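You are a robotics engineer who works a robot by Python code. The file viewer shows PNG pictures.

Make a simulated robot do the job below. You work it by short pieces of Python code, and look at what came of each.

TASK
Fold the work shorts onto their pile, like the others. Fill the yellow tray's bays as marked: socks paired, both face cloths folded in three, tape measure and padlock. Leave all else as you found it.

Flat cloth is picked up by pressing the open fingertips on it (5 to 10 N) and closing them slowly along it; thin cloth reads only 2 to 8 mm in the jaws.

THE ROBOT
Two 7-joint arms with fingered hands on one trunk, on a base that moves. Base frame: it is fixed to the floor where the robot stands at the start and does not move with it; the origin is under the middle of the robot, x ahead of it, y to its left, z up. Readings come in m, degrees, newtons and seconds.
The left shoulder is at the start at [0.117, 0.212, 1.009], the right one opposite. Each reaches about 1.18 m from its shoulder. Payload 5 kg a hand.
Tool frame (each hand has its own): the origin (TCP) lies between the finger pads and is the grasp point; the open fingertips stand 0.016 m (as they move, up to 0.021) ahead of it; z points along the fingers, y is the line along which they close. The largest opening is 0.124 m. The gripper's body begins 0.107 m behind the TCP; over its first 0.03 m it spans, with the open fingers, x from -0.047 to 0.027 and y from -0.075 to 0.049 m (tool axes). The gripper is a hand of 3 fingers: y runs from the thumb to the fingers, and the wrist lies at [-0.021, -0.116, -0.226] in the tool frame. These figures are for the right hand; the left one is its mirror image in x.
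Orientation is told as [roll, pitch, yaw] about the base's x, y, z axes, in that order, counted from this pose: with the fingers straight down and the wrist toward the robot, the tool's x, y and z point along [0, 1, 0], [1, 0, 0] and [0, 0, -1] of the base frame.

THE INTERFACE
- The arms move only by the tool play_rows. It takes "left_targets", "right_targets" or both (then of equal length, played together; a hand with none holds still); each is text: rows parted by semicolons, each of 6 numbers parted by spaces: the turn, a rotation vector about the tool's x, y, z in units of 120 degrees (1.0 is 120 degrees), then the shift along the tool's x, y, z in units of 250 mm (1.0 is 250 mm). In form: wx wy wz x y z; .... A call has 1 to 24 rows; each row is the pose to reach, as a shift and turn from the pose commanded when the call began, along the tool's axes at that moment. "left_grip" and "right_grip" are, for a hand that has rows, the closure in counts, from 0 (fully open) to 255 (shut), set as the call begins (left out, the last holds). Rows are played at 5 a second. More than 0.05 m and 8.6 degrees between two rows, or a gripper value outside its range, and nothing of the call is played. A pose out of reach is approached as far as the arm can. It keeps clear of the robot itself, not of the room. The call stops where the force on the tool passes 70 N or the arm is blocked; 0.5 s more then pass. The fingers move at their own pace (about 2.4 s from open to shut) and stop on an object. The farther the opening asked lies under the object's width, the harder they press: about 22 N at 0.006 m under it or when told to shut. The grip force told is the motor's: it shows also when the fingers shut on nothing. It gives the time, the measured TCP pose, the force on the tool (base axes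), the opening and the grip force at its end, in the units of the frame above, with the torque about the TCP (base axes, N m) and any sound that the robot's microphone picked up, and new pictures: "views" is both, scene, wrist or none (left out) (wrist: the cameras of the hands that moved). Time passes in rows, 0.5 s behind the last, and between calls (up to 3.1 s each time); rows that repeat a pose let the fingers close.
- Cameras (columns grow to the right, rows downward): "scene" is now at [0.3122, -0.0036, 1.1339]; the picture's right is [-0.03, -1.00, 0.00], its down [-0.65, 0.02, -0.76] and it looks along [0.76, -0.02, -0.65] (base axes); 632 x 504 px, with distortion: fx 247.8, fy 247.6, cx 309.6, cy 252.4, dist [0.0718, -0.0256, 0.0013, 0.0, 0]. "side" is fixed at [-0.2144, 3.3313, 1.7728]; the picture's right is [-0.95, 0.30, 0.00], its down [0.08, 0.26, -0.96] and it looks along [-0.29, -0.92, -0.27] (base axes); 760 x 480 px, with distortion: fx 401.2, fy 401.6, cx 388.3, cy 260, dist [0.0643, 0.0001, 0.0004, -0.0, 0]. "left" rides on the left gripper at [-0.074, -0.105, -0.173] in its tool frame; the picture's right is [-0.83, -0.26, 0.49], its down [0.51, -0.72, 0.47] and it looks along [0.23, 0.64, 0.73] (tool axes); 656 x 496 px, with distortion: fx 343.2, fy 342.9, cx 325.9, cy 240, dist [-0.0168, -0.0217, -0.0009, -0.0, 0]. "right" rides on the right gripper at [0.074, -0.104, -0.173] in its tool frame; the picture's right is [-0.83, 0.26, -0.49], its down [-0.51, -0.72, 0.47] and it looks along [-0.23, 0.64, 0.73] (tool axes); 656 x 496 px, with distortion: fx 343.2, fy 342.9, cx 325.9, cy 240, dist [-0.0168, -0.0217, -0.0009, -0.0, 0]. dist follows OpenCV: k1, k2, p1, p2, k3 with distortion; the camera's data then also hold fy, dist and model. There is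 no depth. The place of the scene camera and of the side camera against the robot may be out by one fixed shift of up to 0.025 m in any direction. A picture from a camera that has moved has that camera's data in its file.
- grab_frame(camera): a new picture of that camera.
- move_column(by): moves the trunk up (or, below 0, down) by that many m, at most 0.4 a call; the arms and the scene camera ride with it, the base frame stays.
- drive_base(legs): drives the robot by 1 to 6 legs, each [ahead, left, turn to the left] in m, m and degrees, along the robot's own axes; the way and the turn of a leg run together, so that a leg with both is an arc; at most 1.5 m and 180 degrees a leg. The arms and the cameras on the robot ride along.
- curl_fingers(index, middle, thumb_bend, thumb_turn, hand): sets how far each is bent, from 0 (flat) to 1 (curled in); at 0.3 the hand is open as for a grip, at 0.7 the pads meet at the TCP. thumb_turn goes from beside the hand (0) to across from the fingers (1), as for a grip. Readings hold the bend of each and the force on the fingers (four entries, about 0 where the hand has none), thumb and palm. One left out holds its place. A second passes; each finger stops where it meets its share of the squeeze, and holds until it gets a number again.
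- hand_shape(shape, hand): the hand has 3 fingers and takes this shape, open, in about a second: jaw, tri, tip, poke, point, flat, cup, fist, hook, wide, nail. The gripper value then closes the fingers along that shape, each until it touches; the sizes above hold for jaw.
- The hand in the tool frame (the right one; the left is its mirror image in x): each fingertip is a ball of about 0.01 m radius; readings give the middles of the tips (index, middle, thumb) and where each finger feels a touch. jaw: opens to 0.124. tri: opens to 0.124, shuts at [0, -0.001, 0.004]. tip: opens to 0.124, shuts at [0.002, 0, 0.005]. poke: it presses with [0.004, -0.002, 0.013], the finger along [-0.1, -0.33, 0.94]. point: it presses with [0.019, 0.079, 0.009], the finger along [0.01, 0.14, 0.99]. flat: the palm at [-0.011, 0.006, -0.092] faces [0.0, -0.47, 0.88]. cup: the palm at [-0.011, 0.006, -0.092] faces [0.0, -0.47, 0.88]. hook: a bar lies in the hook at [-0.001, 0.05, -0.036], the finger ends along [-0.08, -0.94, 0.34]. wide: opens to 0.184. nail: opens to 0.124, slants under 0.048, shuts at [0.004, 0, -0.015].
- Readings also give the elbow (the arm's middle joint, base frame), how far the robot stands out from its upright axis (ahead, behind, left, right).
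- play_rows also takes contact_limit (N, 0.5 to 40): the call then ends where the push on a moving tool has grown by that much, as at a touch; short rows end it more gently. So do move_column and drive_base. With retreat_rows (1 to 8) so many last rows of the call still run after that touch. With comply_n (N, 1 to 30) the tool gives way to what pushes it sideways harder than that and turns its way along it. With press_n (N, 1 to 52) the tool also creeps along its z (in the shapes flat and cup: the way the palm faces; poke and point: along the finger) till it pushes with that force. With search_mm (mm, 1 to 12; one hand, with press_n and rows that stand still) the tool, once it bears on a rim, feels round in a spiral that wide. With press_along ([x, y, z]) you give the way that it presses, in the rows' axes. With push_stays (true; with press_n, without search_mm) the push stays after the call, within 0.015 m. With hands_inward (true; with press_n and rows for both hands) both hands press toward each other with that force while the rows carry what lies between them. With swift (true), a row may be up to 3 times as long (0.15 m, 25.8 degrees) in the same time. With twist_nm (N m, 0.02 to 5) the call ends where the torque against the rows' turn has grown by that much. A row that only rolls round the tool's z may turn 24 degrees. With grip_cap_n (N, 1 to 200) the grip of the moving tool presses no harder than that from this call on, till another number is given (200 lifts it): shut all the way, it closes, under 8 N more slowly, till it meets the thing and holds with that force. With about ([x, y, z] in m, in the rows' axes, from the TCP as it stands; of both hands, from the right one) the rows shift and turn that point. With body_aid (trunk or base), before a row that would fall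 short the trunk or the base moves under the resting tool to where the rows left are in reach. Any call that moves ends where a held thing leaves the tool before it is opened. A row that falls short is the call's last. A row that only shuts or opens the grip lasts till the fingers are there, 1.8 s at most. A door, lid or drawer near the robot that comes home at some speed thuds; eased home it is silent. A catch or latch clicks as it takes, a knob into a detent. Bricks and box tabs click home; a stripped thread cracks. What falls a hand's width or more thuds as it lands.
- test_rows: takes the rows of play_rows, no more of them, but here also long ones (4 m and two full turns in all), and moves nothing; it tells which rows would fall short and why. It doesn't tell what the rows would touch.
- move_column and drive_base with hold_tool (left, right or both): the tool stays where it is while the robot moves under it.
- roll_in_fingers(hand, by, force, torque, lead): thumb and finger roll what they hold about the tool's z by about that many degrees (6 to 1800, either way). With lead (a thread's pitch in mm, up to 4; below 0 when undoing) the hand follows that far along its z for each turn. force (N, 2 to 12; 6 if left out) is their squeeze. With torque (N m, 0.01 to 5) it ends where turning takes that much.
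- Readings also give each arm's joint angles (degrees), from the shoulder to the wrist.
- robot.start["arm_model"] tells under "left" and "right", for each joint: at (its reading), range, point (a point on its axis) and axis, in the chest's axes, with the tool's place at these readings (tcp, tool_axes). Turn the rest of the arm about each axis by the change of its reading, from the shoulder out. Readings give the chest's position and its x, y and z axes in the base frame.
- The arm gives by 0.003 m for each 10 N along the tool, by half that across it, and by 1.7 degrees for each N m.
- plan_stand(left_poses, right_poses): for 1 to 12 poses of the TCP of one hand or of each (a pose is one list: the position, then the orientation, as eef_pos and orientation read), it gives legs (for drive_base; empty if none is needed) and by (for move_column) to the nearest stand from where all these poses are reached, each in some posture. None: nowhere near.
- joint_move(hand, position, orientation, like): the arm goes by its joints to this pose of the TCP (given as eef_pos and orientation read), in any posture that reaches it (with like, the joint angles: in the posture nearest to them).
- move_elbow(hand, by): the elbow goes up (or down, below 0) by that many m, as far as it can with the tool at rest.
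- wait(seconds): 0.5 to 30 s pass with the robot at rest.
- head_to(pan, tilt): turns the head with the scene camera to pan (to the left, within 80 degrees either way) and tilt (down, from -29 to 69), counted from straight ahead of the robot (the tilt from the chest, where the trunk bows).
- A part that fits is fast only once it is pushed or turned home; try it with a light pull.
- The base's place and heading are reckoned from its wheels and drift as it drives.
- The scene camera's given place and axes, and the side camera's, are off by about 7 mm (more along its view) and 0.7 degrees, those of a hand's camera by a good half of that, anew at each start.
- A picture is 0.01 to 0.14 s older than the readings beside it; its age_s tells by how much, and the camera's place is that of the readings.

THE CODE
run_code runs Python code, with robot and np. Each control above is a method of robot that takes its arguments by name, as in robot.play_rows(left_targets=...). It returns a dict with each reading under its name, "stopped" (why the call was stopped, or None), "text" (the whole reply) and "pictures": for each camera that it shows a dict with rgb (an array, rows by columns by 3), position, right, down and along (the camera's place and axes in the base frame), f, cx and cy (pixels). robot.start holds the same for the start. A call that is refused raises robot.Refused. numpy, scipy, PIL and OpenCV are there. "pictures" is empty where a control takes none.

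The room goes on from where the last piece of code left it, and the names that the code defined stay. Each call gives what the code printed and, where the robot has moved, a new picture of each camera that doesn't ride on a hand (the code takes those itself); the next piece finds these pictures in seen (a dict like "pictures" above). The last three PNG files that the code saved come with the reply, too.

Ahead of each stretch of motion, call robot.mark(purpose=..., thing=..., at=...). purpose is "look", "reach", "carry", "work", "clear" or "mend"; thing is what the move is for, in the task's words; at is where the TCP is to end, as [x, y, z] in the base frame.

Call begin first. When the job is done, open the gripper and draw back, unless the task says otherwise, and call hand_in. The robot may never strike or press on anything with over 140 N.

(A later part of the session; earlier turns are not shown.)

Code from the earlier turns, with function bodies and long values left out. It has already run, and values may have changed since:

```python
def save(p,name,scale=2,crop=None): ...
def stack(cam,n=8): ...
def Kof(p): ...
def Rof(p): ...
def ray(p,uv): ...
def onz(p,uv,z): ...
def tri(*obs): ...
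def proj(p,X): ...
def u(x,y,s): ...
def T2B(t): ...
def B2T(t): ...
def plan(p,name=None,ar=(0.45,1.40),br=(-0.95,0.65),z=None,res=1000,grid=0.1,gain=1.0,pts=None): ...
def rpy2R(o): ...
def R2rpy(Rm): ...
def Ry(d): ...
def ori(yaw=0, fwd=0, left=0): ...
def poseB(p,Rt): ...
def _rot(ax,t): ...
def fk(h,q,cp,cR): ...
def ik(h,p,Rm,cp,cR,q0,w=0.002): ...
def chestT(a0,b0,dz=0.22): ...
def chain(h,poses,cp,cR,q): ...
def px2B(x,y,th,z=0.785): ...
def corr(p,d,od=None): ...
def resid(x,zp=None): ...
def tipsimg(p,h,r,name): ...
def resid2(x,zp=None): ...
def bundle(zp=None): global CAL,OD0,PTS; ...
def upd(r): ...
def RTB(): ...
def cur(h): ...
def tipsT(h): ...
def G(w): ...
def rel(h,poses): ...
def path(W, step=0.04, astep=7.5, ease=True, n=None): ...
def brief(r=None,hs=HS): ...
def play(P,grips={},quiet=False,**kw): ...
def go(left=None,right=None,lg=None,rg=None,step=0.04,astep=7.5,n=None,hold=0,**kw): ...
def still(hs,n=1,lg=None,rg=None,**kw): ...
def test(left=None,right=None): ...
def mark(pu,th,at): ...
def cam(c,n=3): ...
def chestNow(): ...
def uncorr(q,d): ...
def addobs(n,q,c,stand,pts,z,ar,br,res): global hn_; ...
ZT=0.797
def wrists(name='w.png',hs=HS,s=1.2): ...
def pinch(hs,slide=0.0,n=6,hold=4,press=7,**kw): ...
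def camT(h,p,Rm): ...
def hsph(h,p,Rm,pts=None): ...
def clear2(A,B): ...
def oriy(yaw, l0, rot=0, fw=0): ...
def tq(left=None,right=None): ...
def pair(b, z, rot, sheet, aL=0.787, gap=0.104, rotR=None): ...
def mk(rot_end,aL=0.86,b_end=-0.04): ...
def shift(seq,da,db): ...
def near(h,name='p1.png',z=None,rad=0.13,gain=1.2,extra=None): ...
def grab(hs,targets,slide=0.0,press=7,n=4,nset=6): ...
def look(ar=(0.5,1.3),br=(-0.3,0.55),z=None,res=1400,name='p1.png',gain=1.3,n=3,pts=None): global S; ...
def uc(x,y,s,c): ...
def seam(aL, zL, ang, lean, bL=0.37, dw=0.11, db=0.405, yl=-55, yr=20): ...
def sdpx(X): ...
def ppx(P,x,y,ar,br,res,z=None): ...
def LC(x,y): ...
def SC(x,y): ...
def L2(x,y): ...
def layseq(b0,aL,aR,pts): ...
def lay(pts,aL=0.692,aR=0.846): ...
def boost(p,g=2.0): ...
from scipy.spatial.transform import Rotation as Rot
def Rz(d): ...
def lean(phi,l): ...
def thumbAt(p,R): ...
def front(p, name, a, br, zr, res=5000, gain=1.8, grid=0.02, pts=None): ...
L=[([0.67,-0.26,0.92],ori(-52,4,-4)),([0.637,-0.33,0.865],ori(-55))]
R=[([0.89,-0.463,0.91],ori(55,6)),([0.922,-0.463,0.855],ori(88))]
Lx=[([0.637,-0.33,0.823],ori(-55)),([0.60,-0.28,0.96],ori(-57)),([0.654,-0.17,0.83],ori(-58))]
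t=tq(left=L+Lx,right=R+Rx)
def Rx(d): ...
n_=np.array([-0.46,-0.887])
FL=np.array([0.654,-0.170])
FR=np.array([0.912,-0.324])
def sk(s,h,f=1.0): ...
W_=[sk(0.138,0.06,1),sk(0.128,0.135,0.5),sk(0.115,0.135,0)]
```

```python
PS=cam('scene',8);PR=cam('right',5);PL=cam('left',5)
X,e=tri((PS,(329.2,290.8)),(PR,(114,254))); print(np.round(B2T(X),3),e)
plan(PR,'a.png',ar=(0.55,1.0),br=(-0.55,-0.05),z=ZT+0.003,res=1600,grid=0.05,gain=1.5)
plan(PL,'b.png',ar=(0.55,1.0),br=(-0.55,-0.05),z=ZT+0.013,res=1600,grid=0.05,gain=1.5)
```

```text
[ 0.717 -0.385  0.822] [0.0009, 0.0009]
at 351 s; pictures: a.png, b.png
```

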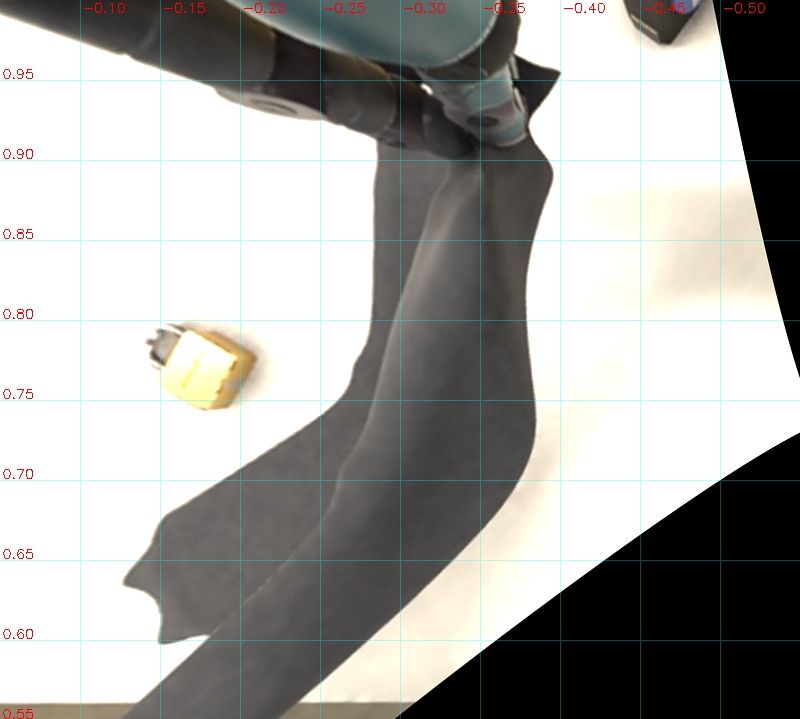

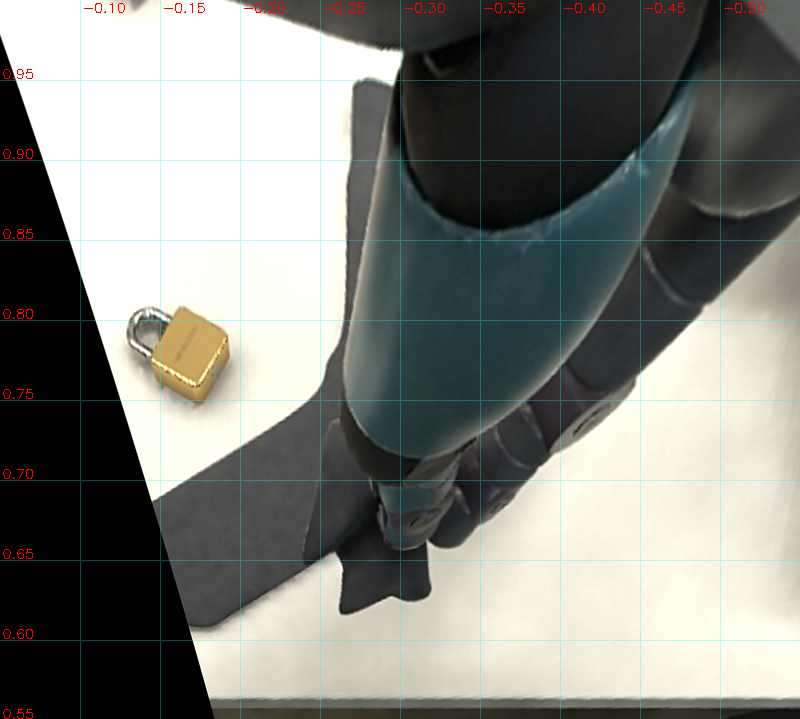

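```python
W_=[sk(0.088,0.125,0),sk(0.076,0.107,0),sk(0.048,0.074,0),sk(0.02,0.04,0),sk(0.0,0.012,0)]
mark('carry','socks',[FR[0],FR[1],0.826])
r=go(left=[w[0] for w in W_],right=[w[1] for w in W_],step=0.014)
near('left','a.png',ZT+0.015,rad=0.15,gain=1.6); near('right','b.png',ZT+0.005,rad=0.2,gain=1.6)
look((0.55,1.05),(-0.5,0.0),name='c.png',res=1800,n=8,gain=1.6)
```

```text
L [ 0.6546 -0.1697  0.836 ] z [-0.    0.01 -1.  ] y [ 0.52 -0.86 -0.01] w 0.0 gf 22.1 F [ 0.4 -0.7  1. ] ff [0.0, 0.0, 0.0, 0.0, 0.0, 0.0] q [ 27  51 -35 124  56 -61 -13] elb [0.3  0.25 1.03]
R [ 0.9126 -0.3253  0.8249] z [ 0. -0. -1.] y [0.08 1.   0.  ] w 0.0 gf 21.8 F [-0.2  0.1  0.3] ff [0.0, 0.0, 0.0, 0.1, 0.0, 0.1] q [  94   27 -108   74  120  -39  -58] elb [ 0.64 -0.72  1.24]
  > left joints allow a turn about the tool's z of: [200.0, -160.0]
  > right joints allow a turn about the tool's z of: [20.0, -130.0]
at 354 s; pictures: scene, side, a.png, b.png, c.png
```

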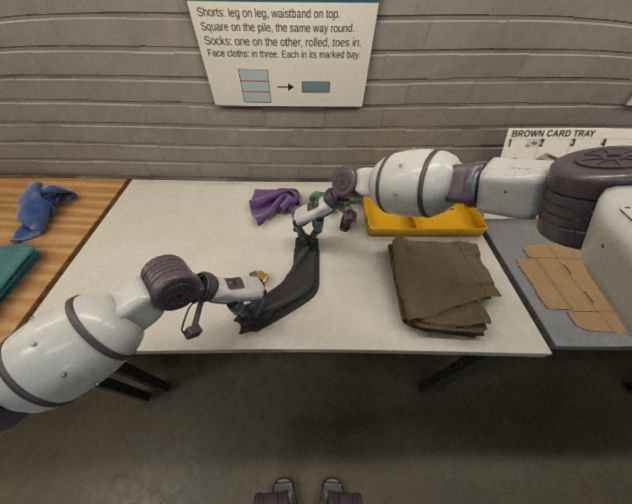

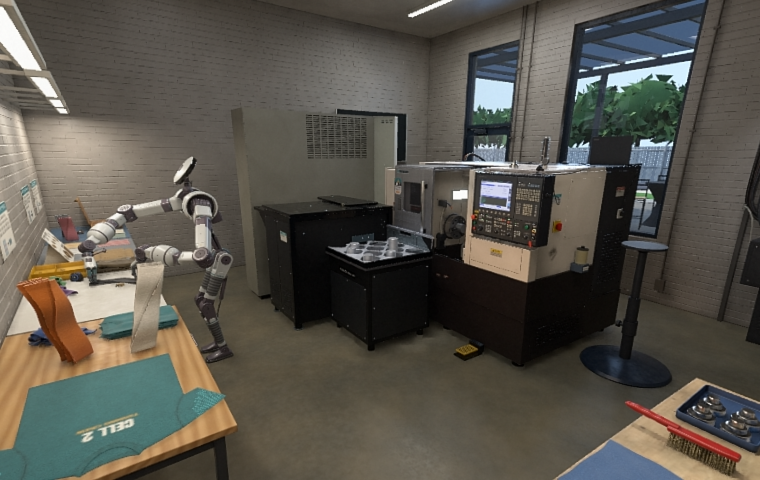

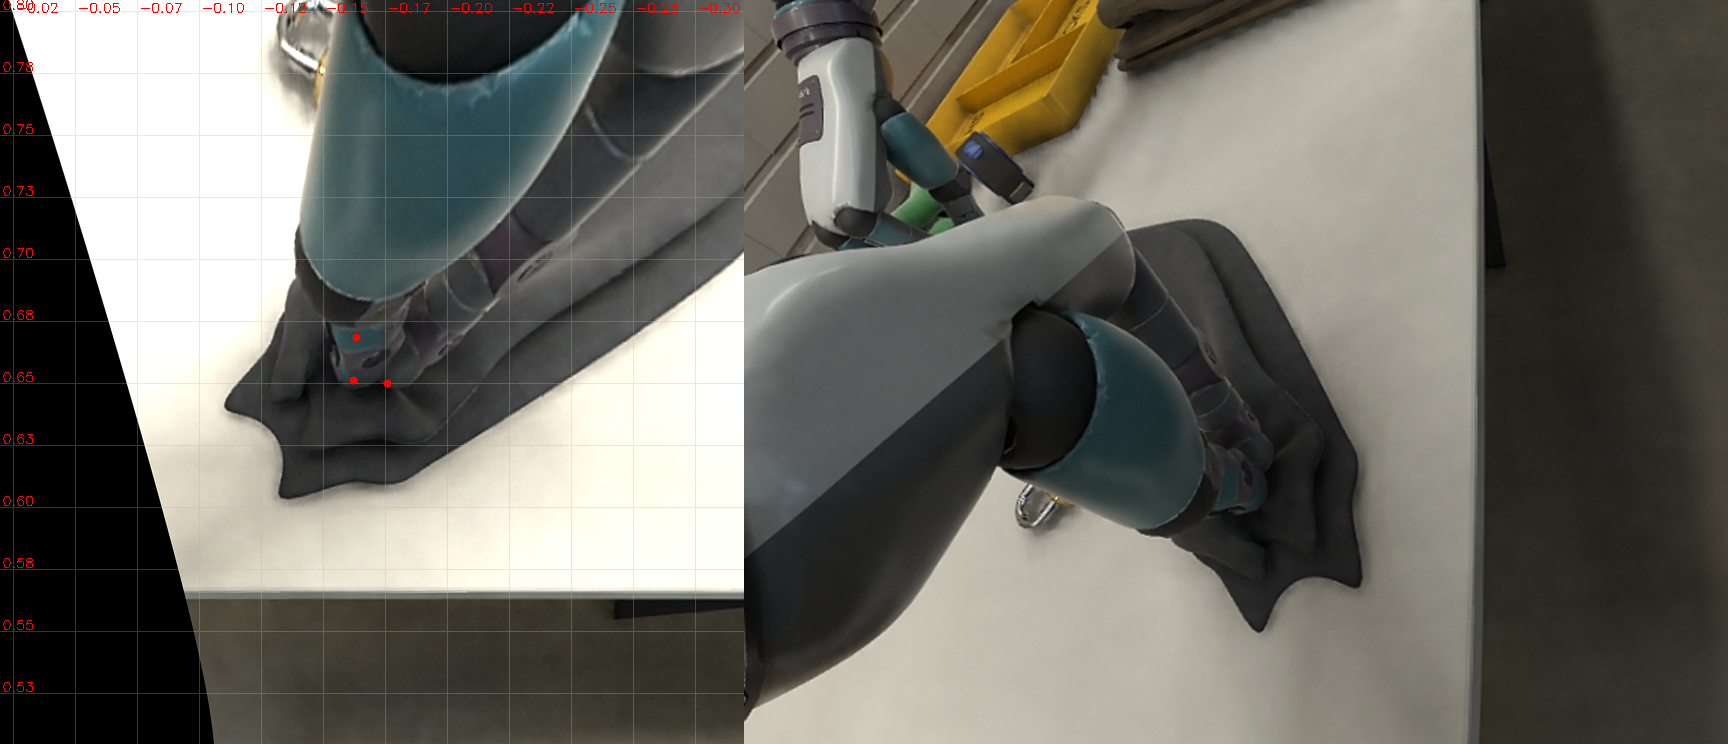

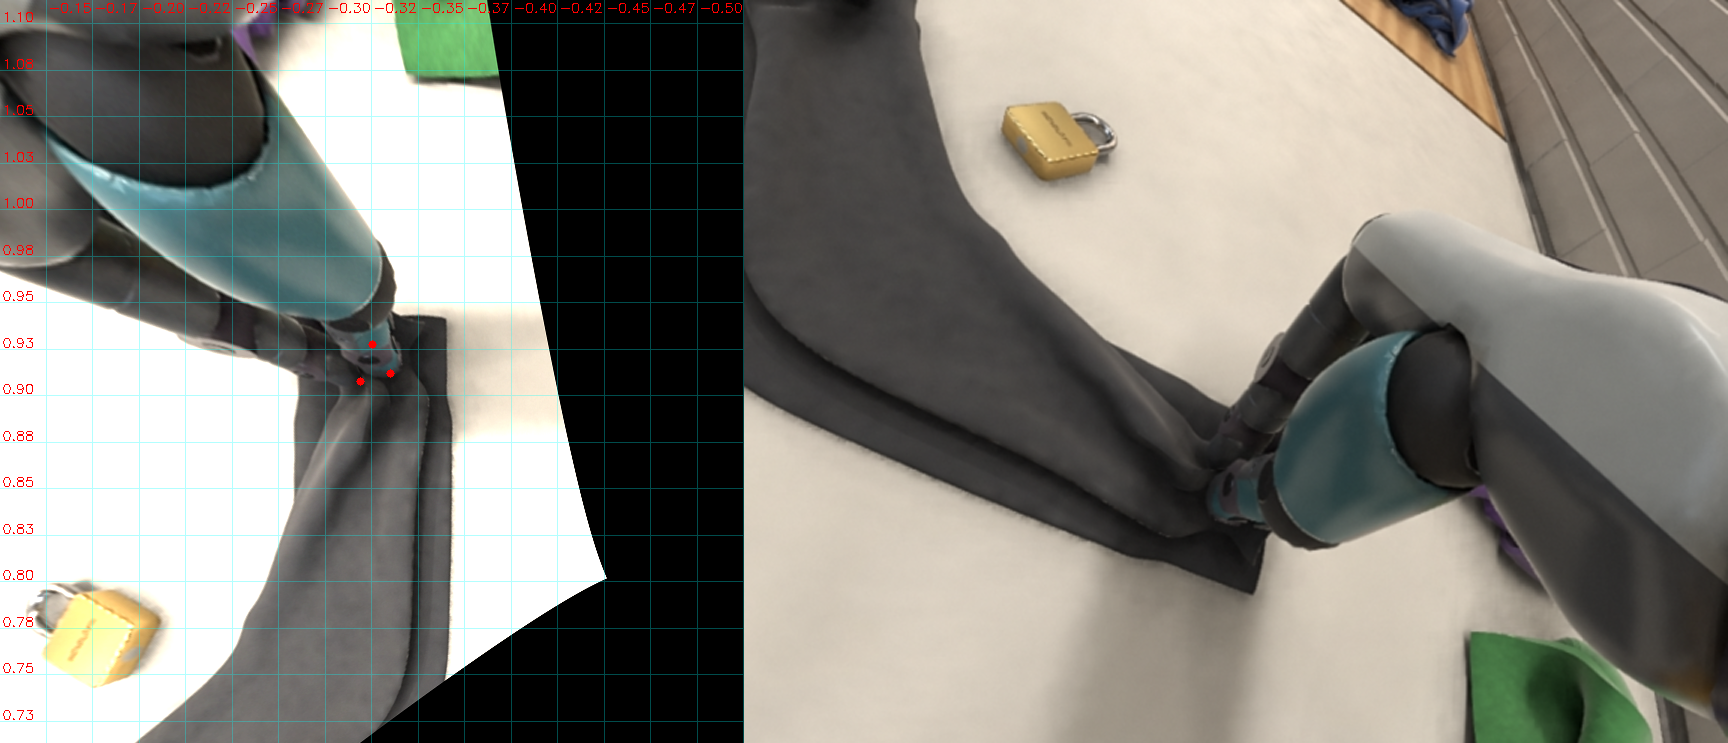

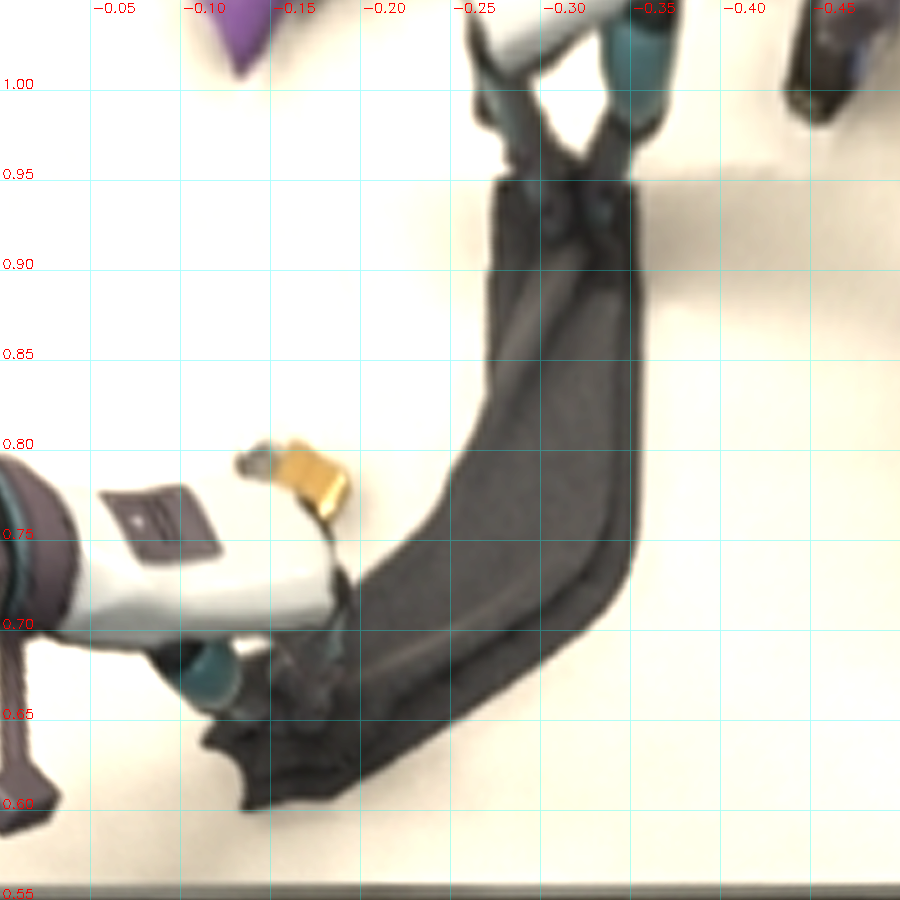

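```python
w=sk(0.009,0.004,0)
l_=(np.array(w[0][0])+[0.003,-0.003,0],w[0][1]); r_=(np.array(w[1][0])+[-0.003,0.002,0],w[1][1])
r=go(left=[l_],right=[r_],step=0.006,quiet=True)
mark('clear','socks',[0.91,-0.40,0.92])
r=still(['left','right'],n=4,lg=G(0.042),rg=G(0.04))
r=go(left=[(l_[0]+[0,0,0.03],l_[1]),(l_[0]+[-0.005,0.01,0.06],l_[1])],right=[(r_[0]+[0,0,0.04],r_[1]),([0.88,-0.40,0.93],ori(75))],step=0.025)
near('left','a.png',ZT+0.015,rad=0.15,gain=1.6); near('right','b.png',ZT+0.005,rad=0.2,gain=1.6)
look((0.55,1.05),(-0.5,0.0),name='c.png',res=1800,n=8,gain=1.6)
```

```text
L [ 0.6525 -0.1814  0.8287] z [-0. -0. -1.] y [ 0.53 -0.85  0.  ] w 0.0388 gf 0.0 F [ 0.5 -0.6  0.9] ff [0.1, 0.0, 0.1, 0.1, 0.0, 0.0] q [ 27  50 -35 124  54 -61 -12] elb [0.3  0.24 1.02]
R [ 0.9055 -0.3286  0.8177] z [ 0. -0. -1.] y [0.08 1.   0.  ] w 0.0408 gf 0.0 F [0.2 0.  0.3] ff [0.0, 0.0, 0.1, 0.0, 0.1, 0.1] q [  94   28 -108   75  119  -38  -58] elb [ 0.63 -0.73  1.23]
  > left_mean force: [0.6, -0.41, 0.96]
  > right_mean force: [0.2, 0.16, 0.43]
  > left joints allow a turn about the tool's z of: [200.0, -160.0]
  > right joints allow a turn about the tool's z of: [20.0, -130.0]
L [ 0.6472 -0.1719  0.8875] z [ 0. -0. -1.] y [ 0.52 -0.86  0.  ] w 0.0388 gf 0.0 F [ 0.2 -0.9  0.8] ff [0.0, 0.0, 0.0, 0.1, 0.1, 0.1] q [ 28  53 -32 130  58 -65  -9] elb [0.3  0.26 1.05]
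R [ 0.8808 -0.3998  0.9306] z [-0. -0. -1.] y [ 0.26  0.97 -0.  ] w 0.0408 gf 0.2 F [-0.1 -0.1  0.1] ff [0.1, 0.0, 0.1, 0.0, 0.0, 0.0] q [ 108   40 -115   92  115  -34  -39] elb [ 0.6  -0.82  1.33]
  > left joints allow a turn about the tool's z of: [210.0, -150.0]
  > right joints allow a turn about the tool's z of: [10.0, -150.0]
at 359 s; pictures: scene, side, a.png, b.png, c.png
```

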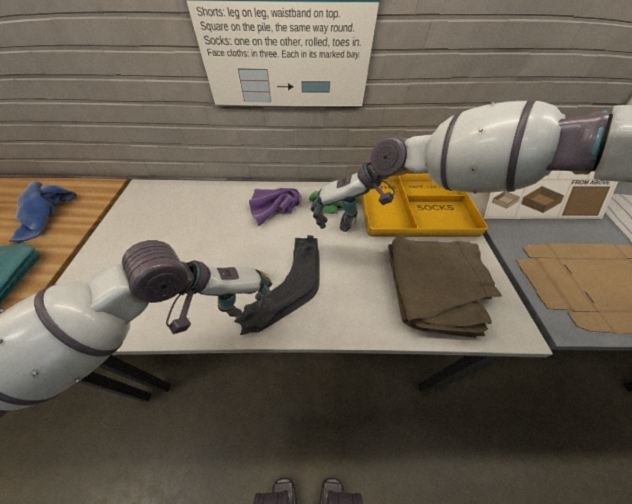

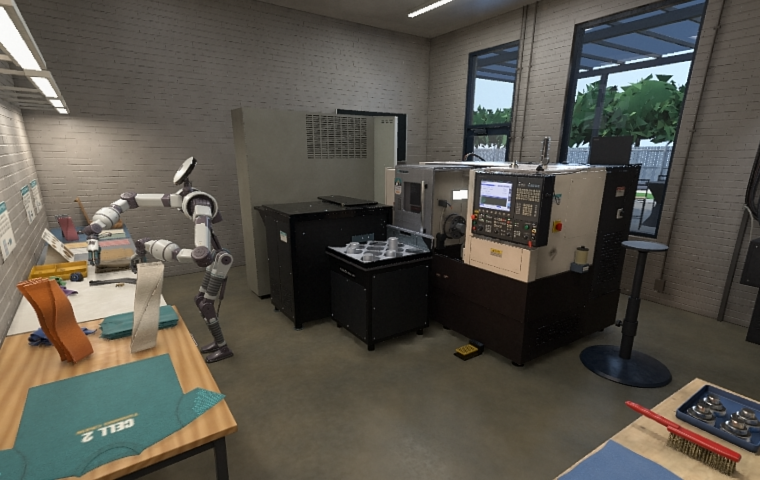

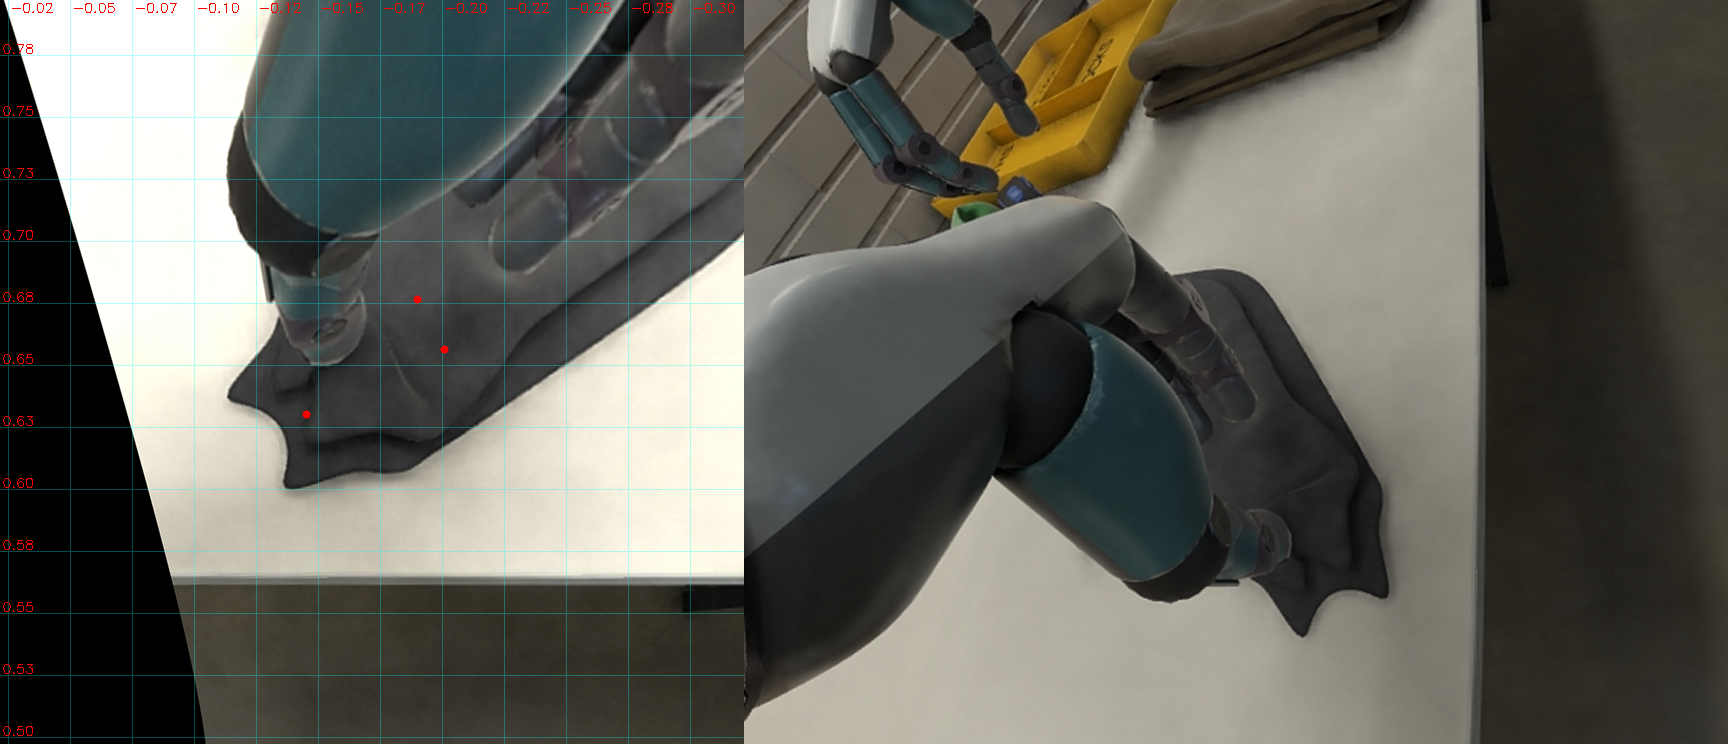

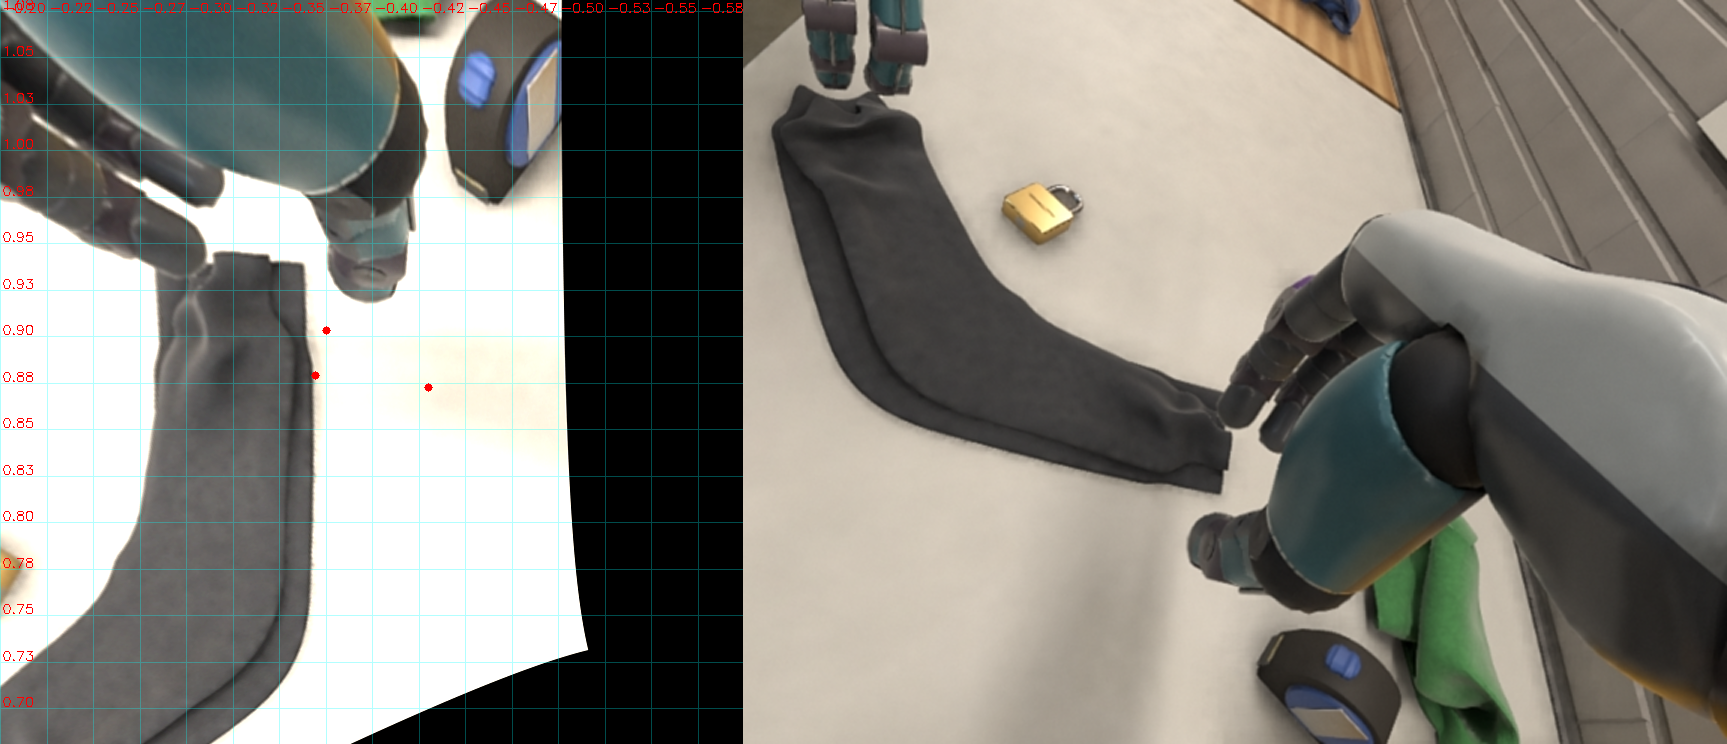

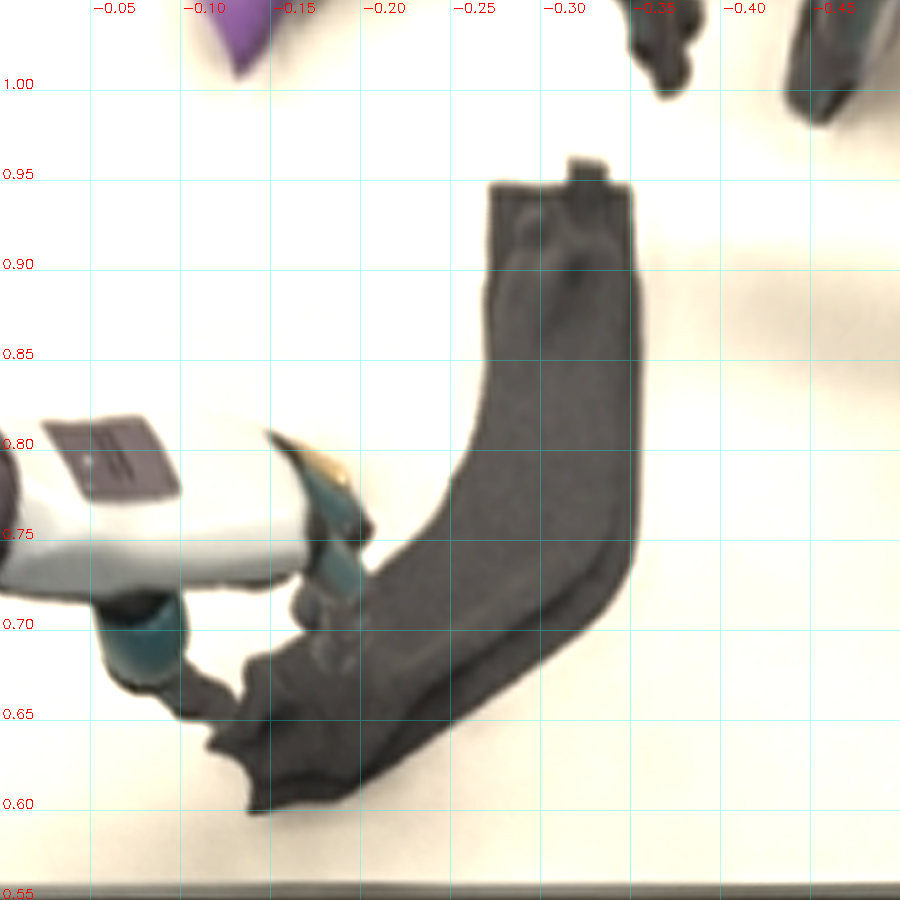

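```python
def along(p0,phi,s,z,l,w=0.0):
    uu=np.array([np.cos(np.radians(phi)),np.sin(np.radians(phi))]); vv=np.array([-uu[1],uu[0]])
    p=np.array(p0)+s*uu+w*vv
    return ([p[0],p[1],z],lean(phi,l))
T0=[0.6275,-0.1315]; PH=-57
arc=[along(T0,PH,0.063,0.85,-5),along(T0,PH,0.08,0.866,-22),along(T0,PH,0.105,0.86,-38),along(T0,PH,0.118,0.853,-42)]
t=tq(left=[along(T0,PH,0.041,0.825,0)]+arc+[along(T0,PH,0.18,0.87,-42)]); print(t)
if 'short' not in t:
    mark('reach','socks',along(T0,PH,0.041,0.825,0)[0])
    r=go(left=[along(T0,PH,0.041,0.86,0)],lg=G(0.034),step=0.015,quiet=True)
    r=grab(['left'],[along(T0,PH,0.041,0.836,0)],slide=0.02,press=7)
    mark('work','socks',arc[-1][0])
    r=go(left=arc,step=0.012,astep=6)
    wrists('b.png',s=1.3)
    save(boost(cam('scene',8),1.5),'c.png',7,crop=(200,220,360,360))
```

```text
every row is in reach
contact [array([ 0.6488, -0.1656,  0.8258])] [1.3]
L [ 0.6604 -0.1829  0.8227] z [-0. -0. -1.] y [ 0.55 -0.84  0.  ] w 0.0 gf 21.7 F [0.5 0.2 5.8] ff [0.0, 0.0, 0.1, 0.0, 0.1, 0.0] q [ 27  48 -35 123  53 -61 -11] elb [0.3  0.23 1.02]
  > left_mean force: [0.6, -0.57, 4.22]
  > right_mean force: [0.0, 0.14, 0.1]
  > left joints allow a turn about the tool's z of: [200.0, -160.0]
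L [ 0.6914 -0.2308  0.8517] z [-0.36  0.57 -0.74] y [ 0.4  -0.62 -0.67] w 0.0 gf 21.8 F [ 0.7 -1.3  1.3] ff [0.1, 0.0, 0.0, 0.0, 0.0, 0.1] q [  58   29  -60  106   51 -107    4] elb [0.51 0.09 1.03]
  > left joints allow a turn about the tool's z of: [80.0, -160.0]
at 369 s; pictures: scene, side, b.png, c.png
```

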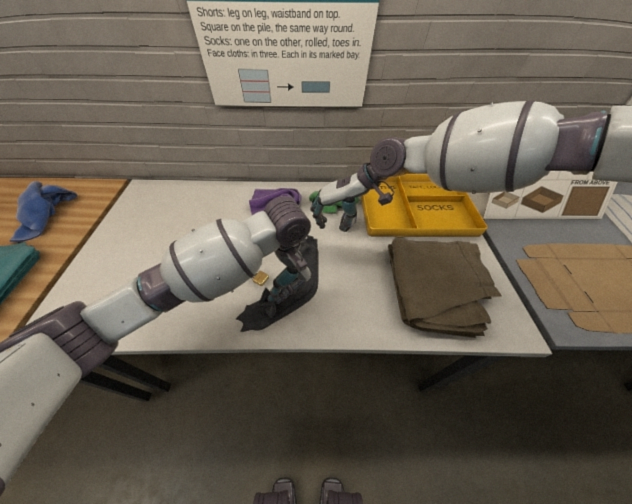

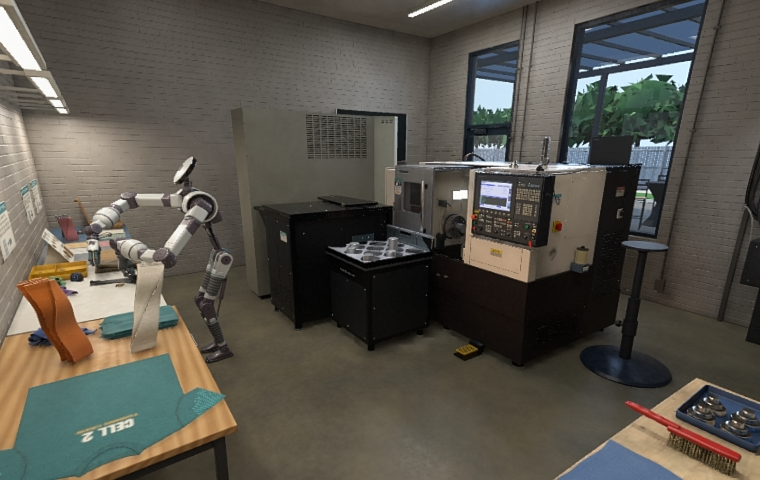

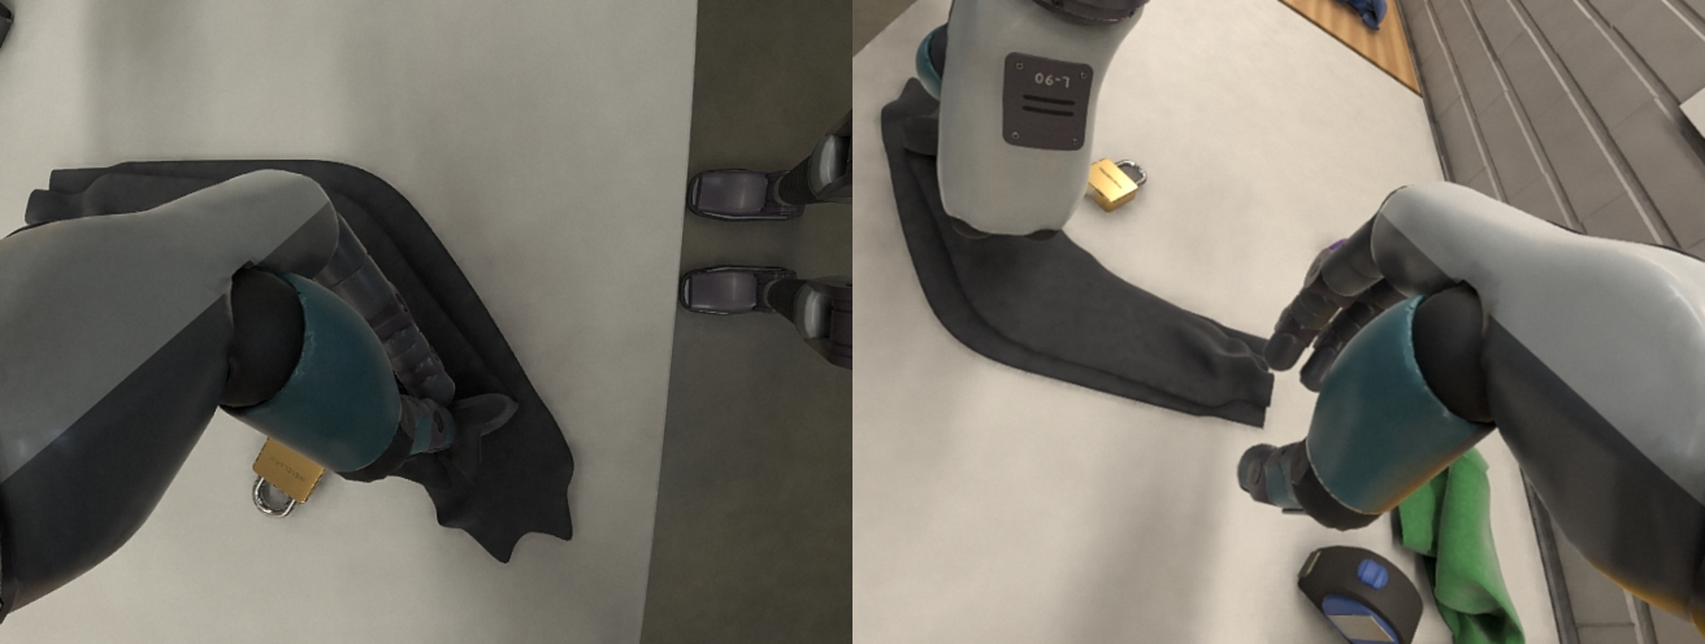

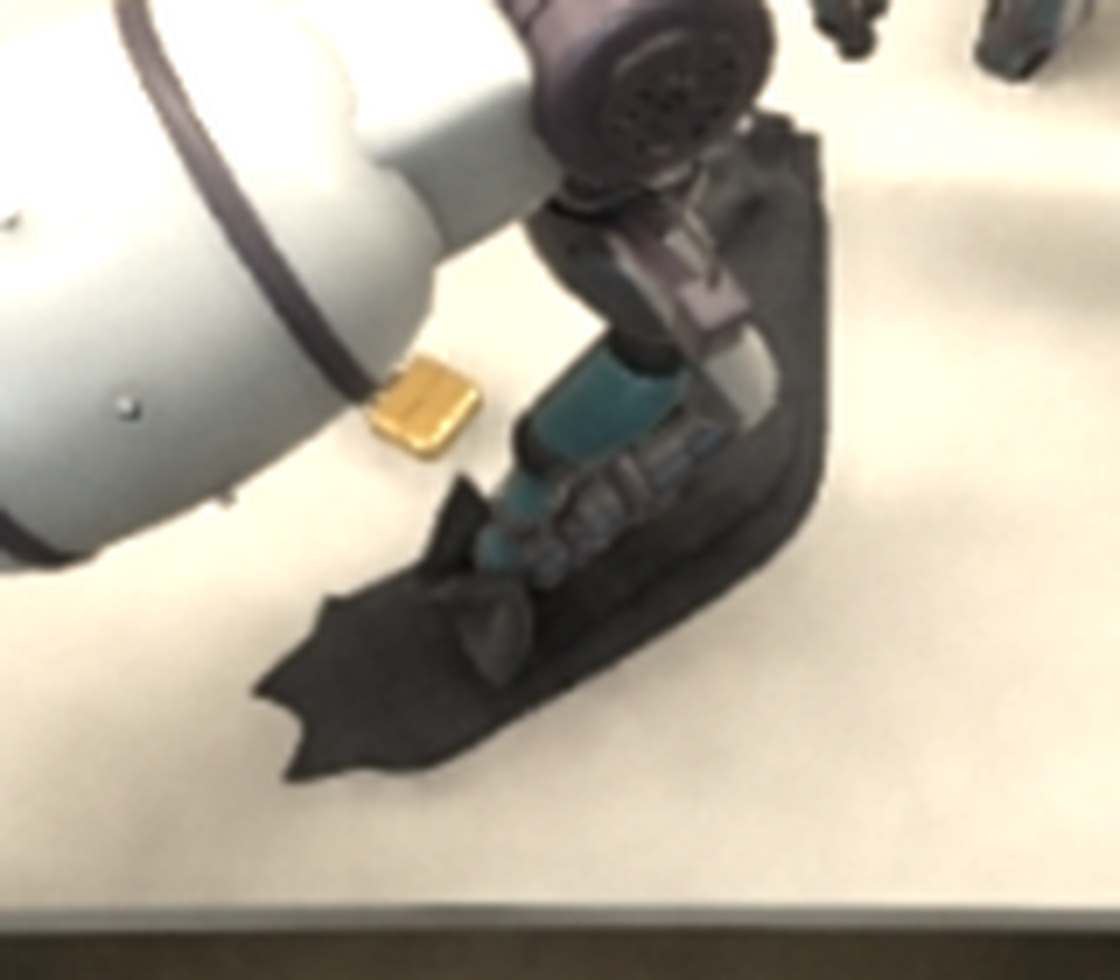

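```python
mark('clear','socks',along(T0,PH,0.17,0.875,-38)[0])
r=go(left=[along(T0,PH,0.122,0.854,-42)],lg=G(0.022),hold=2,quiet=True)
r=go(left=[along(T0,PH,0.15,0.853,-42),along(T0,PH,0.175,0.872,-38)],step=0.012,quiet=True)
mark('reach','socks',along(T0,PH,0.05,0.88,0)[0])
r=go(left=[along(T0,PH,0.13,0.90,-22),along(T0,PH,0.05,0.885,0)],lg=G(0.04),step=0.025)
near('left','a.png',ZT+0.013,rad=0.12,gain=2.2)
PR=cam('right',5); save(boost(PR,2.2),'b.png',4,crop=(0,0,300,260))
look((0.55,1.05),(-0.5,0.0),name='c.png',res=1800,n=8,gain=1.8)
```

```text
L [ 0.6543 -0.1735  0.884 ] z [ 0. -0. -1.] y [ 0.54 -0.84  0.  ] w 0.0398 gf 0.0 F [ 0.4 -1.   0.7] ff [0.0, 0.0, 0.1, 0.1, 0.0, 0.1] q [ 40  60 -47 129  57 -56  -1] elb [0.34 0.29 1.1 ]
  > left joints allow a turn about the tool's z of: [210.0, -90.0]
at 374 s; pictures: scene, side, a.png, b.png, c.png
```

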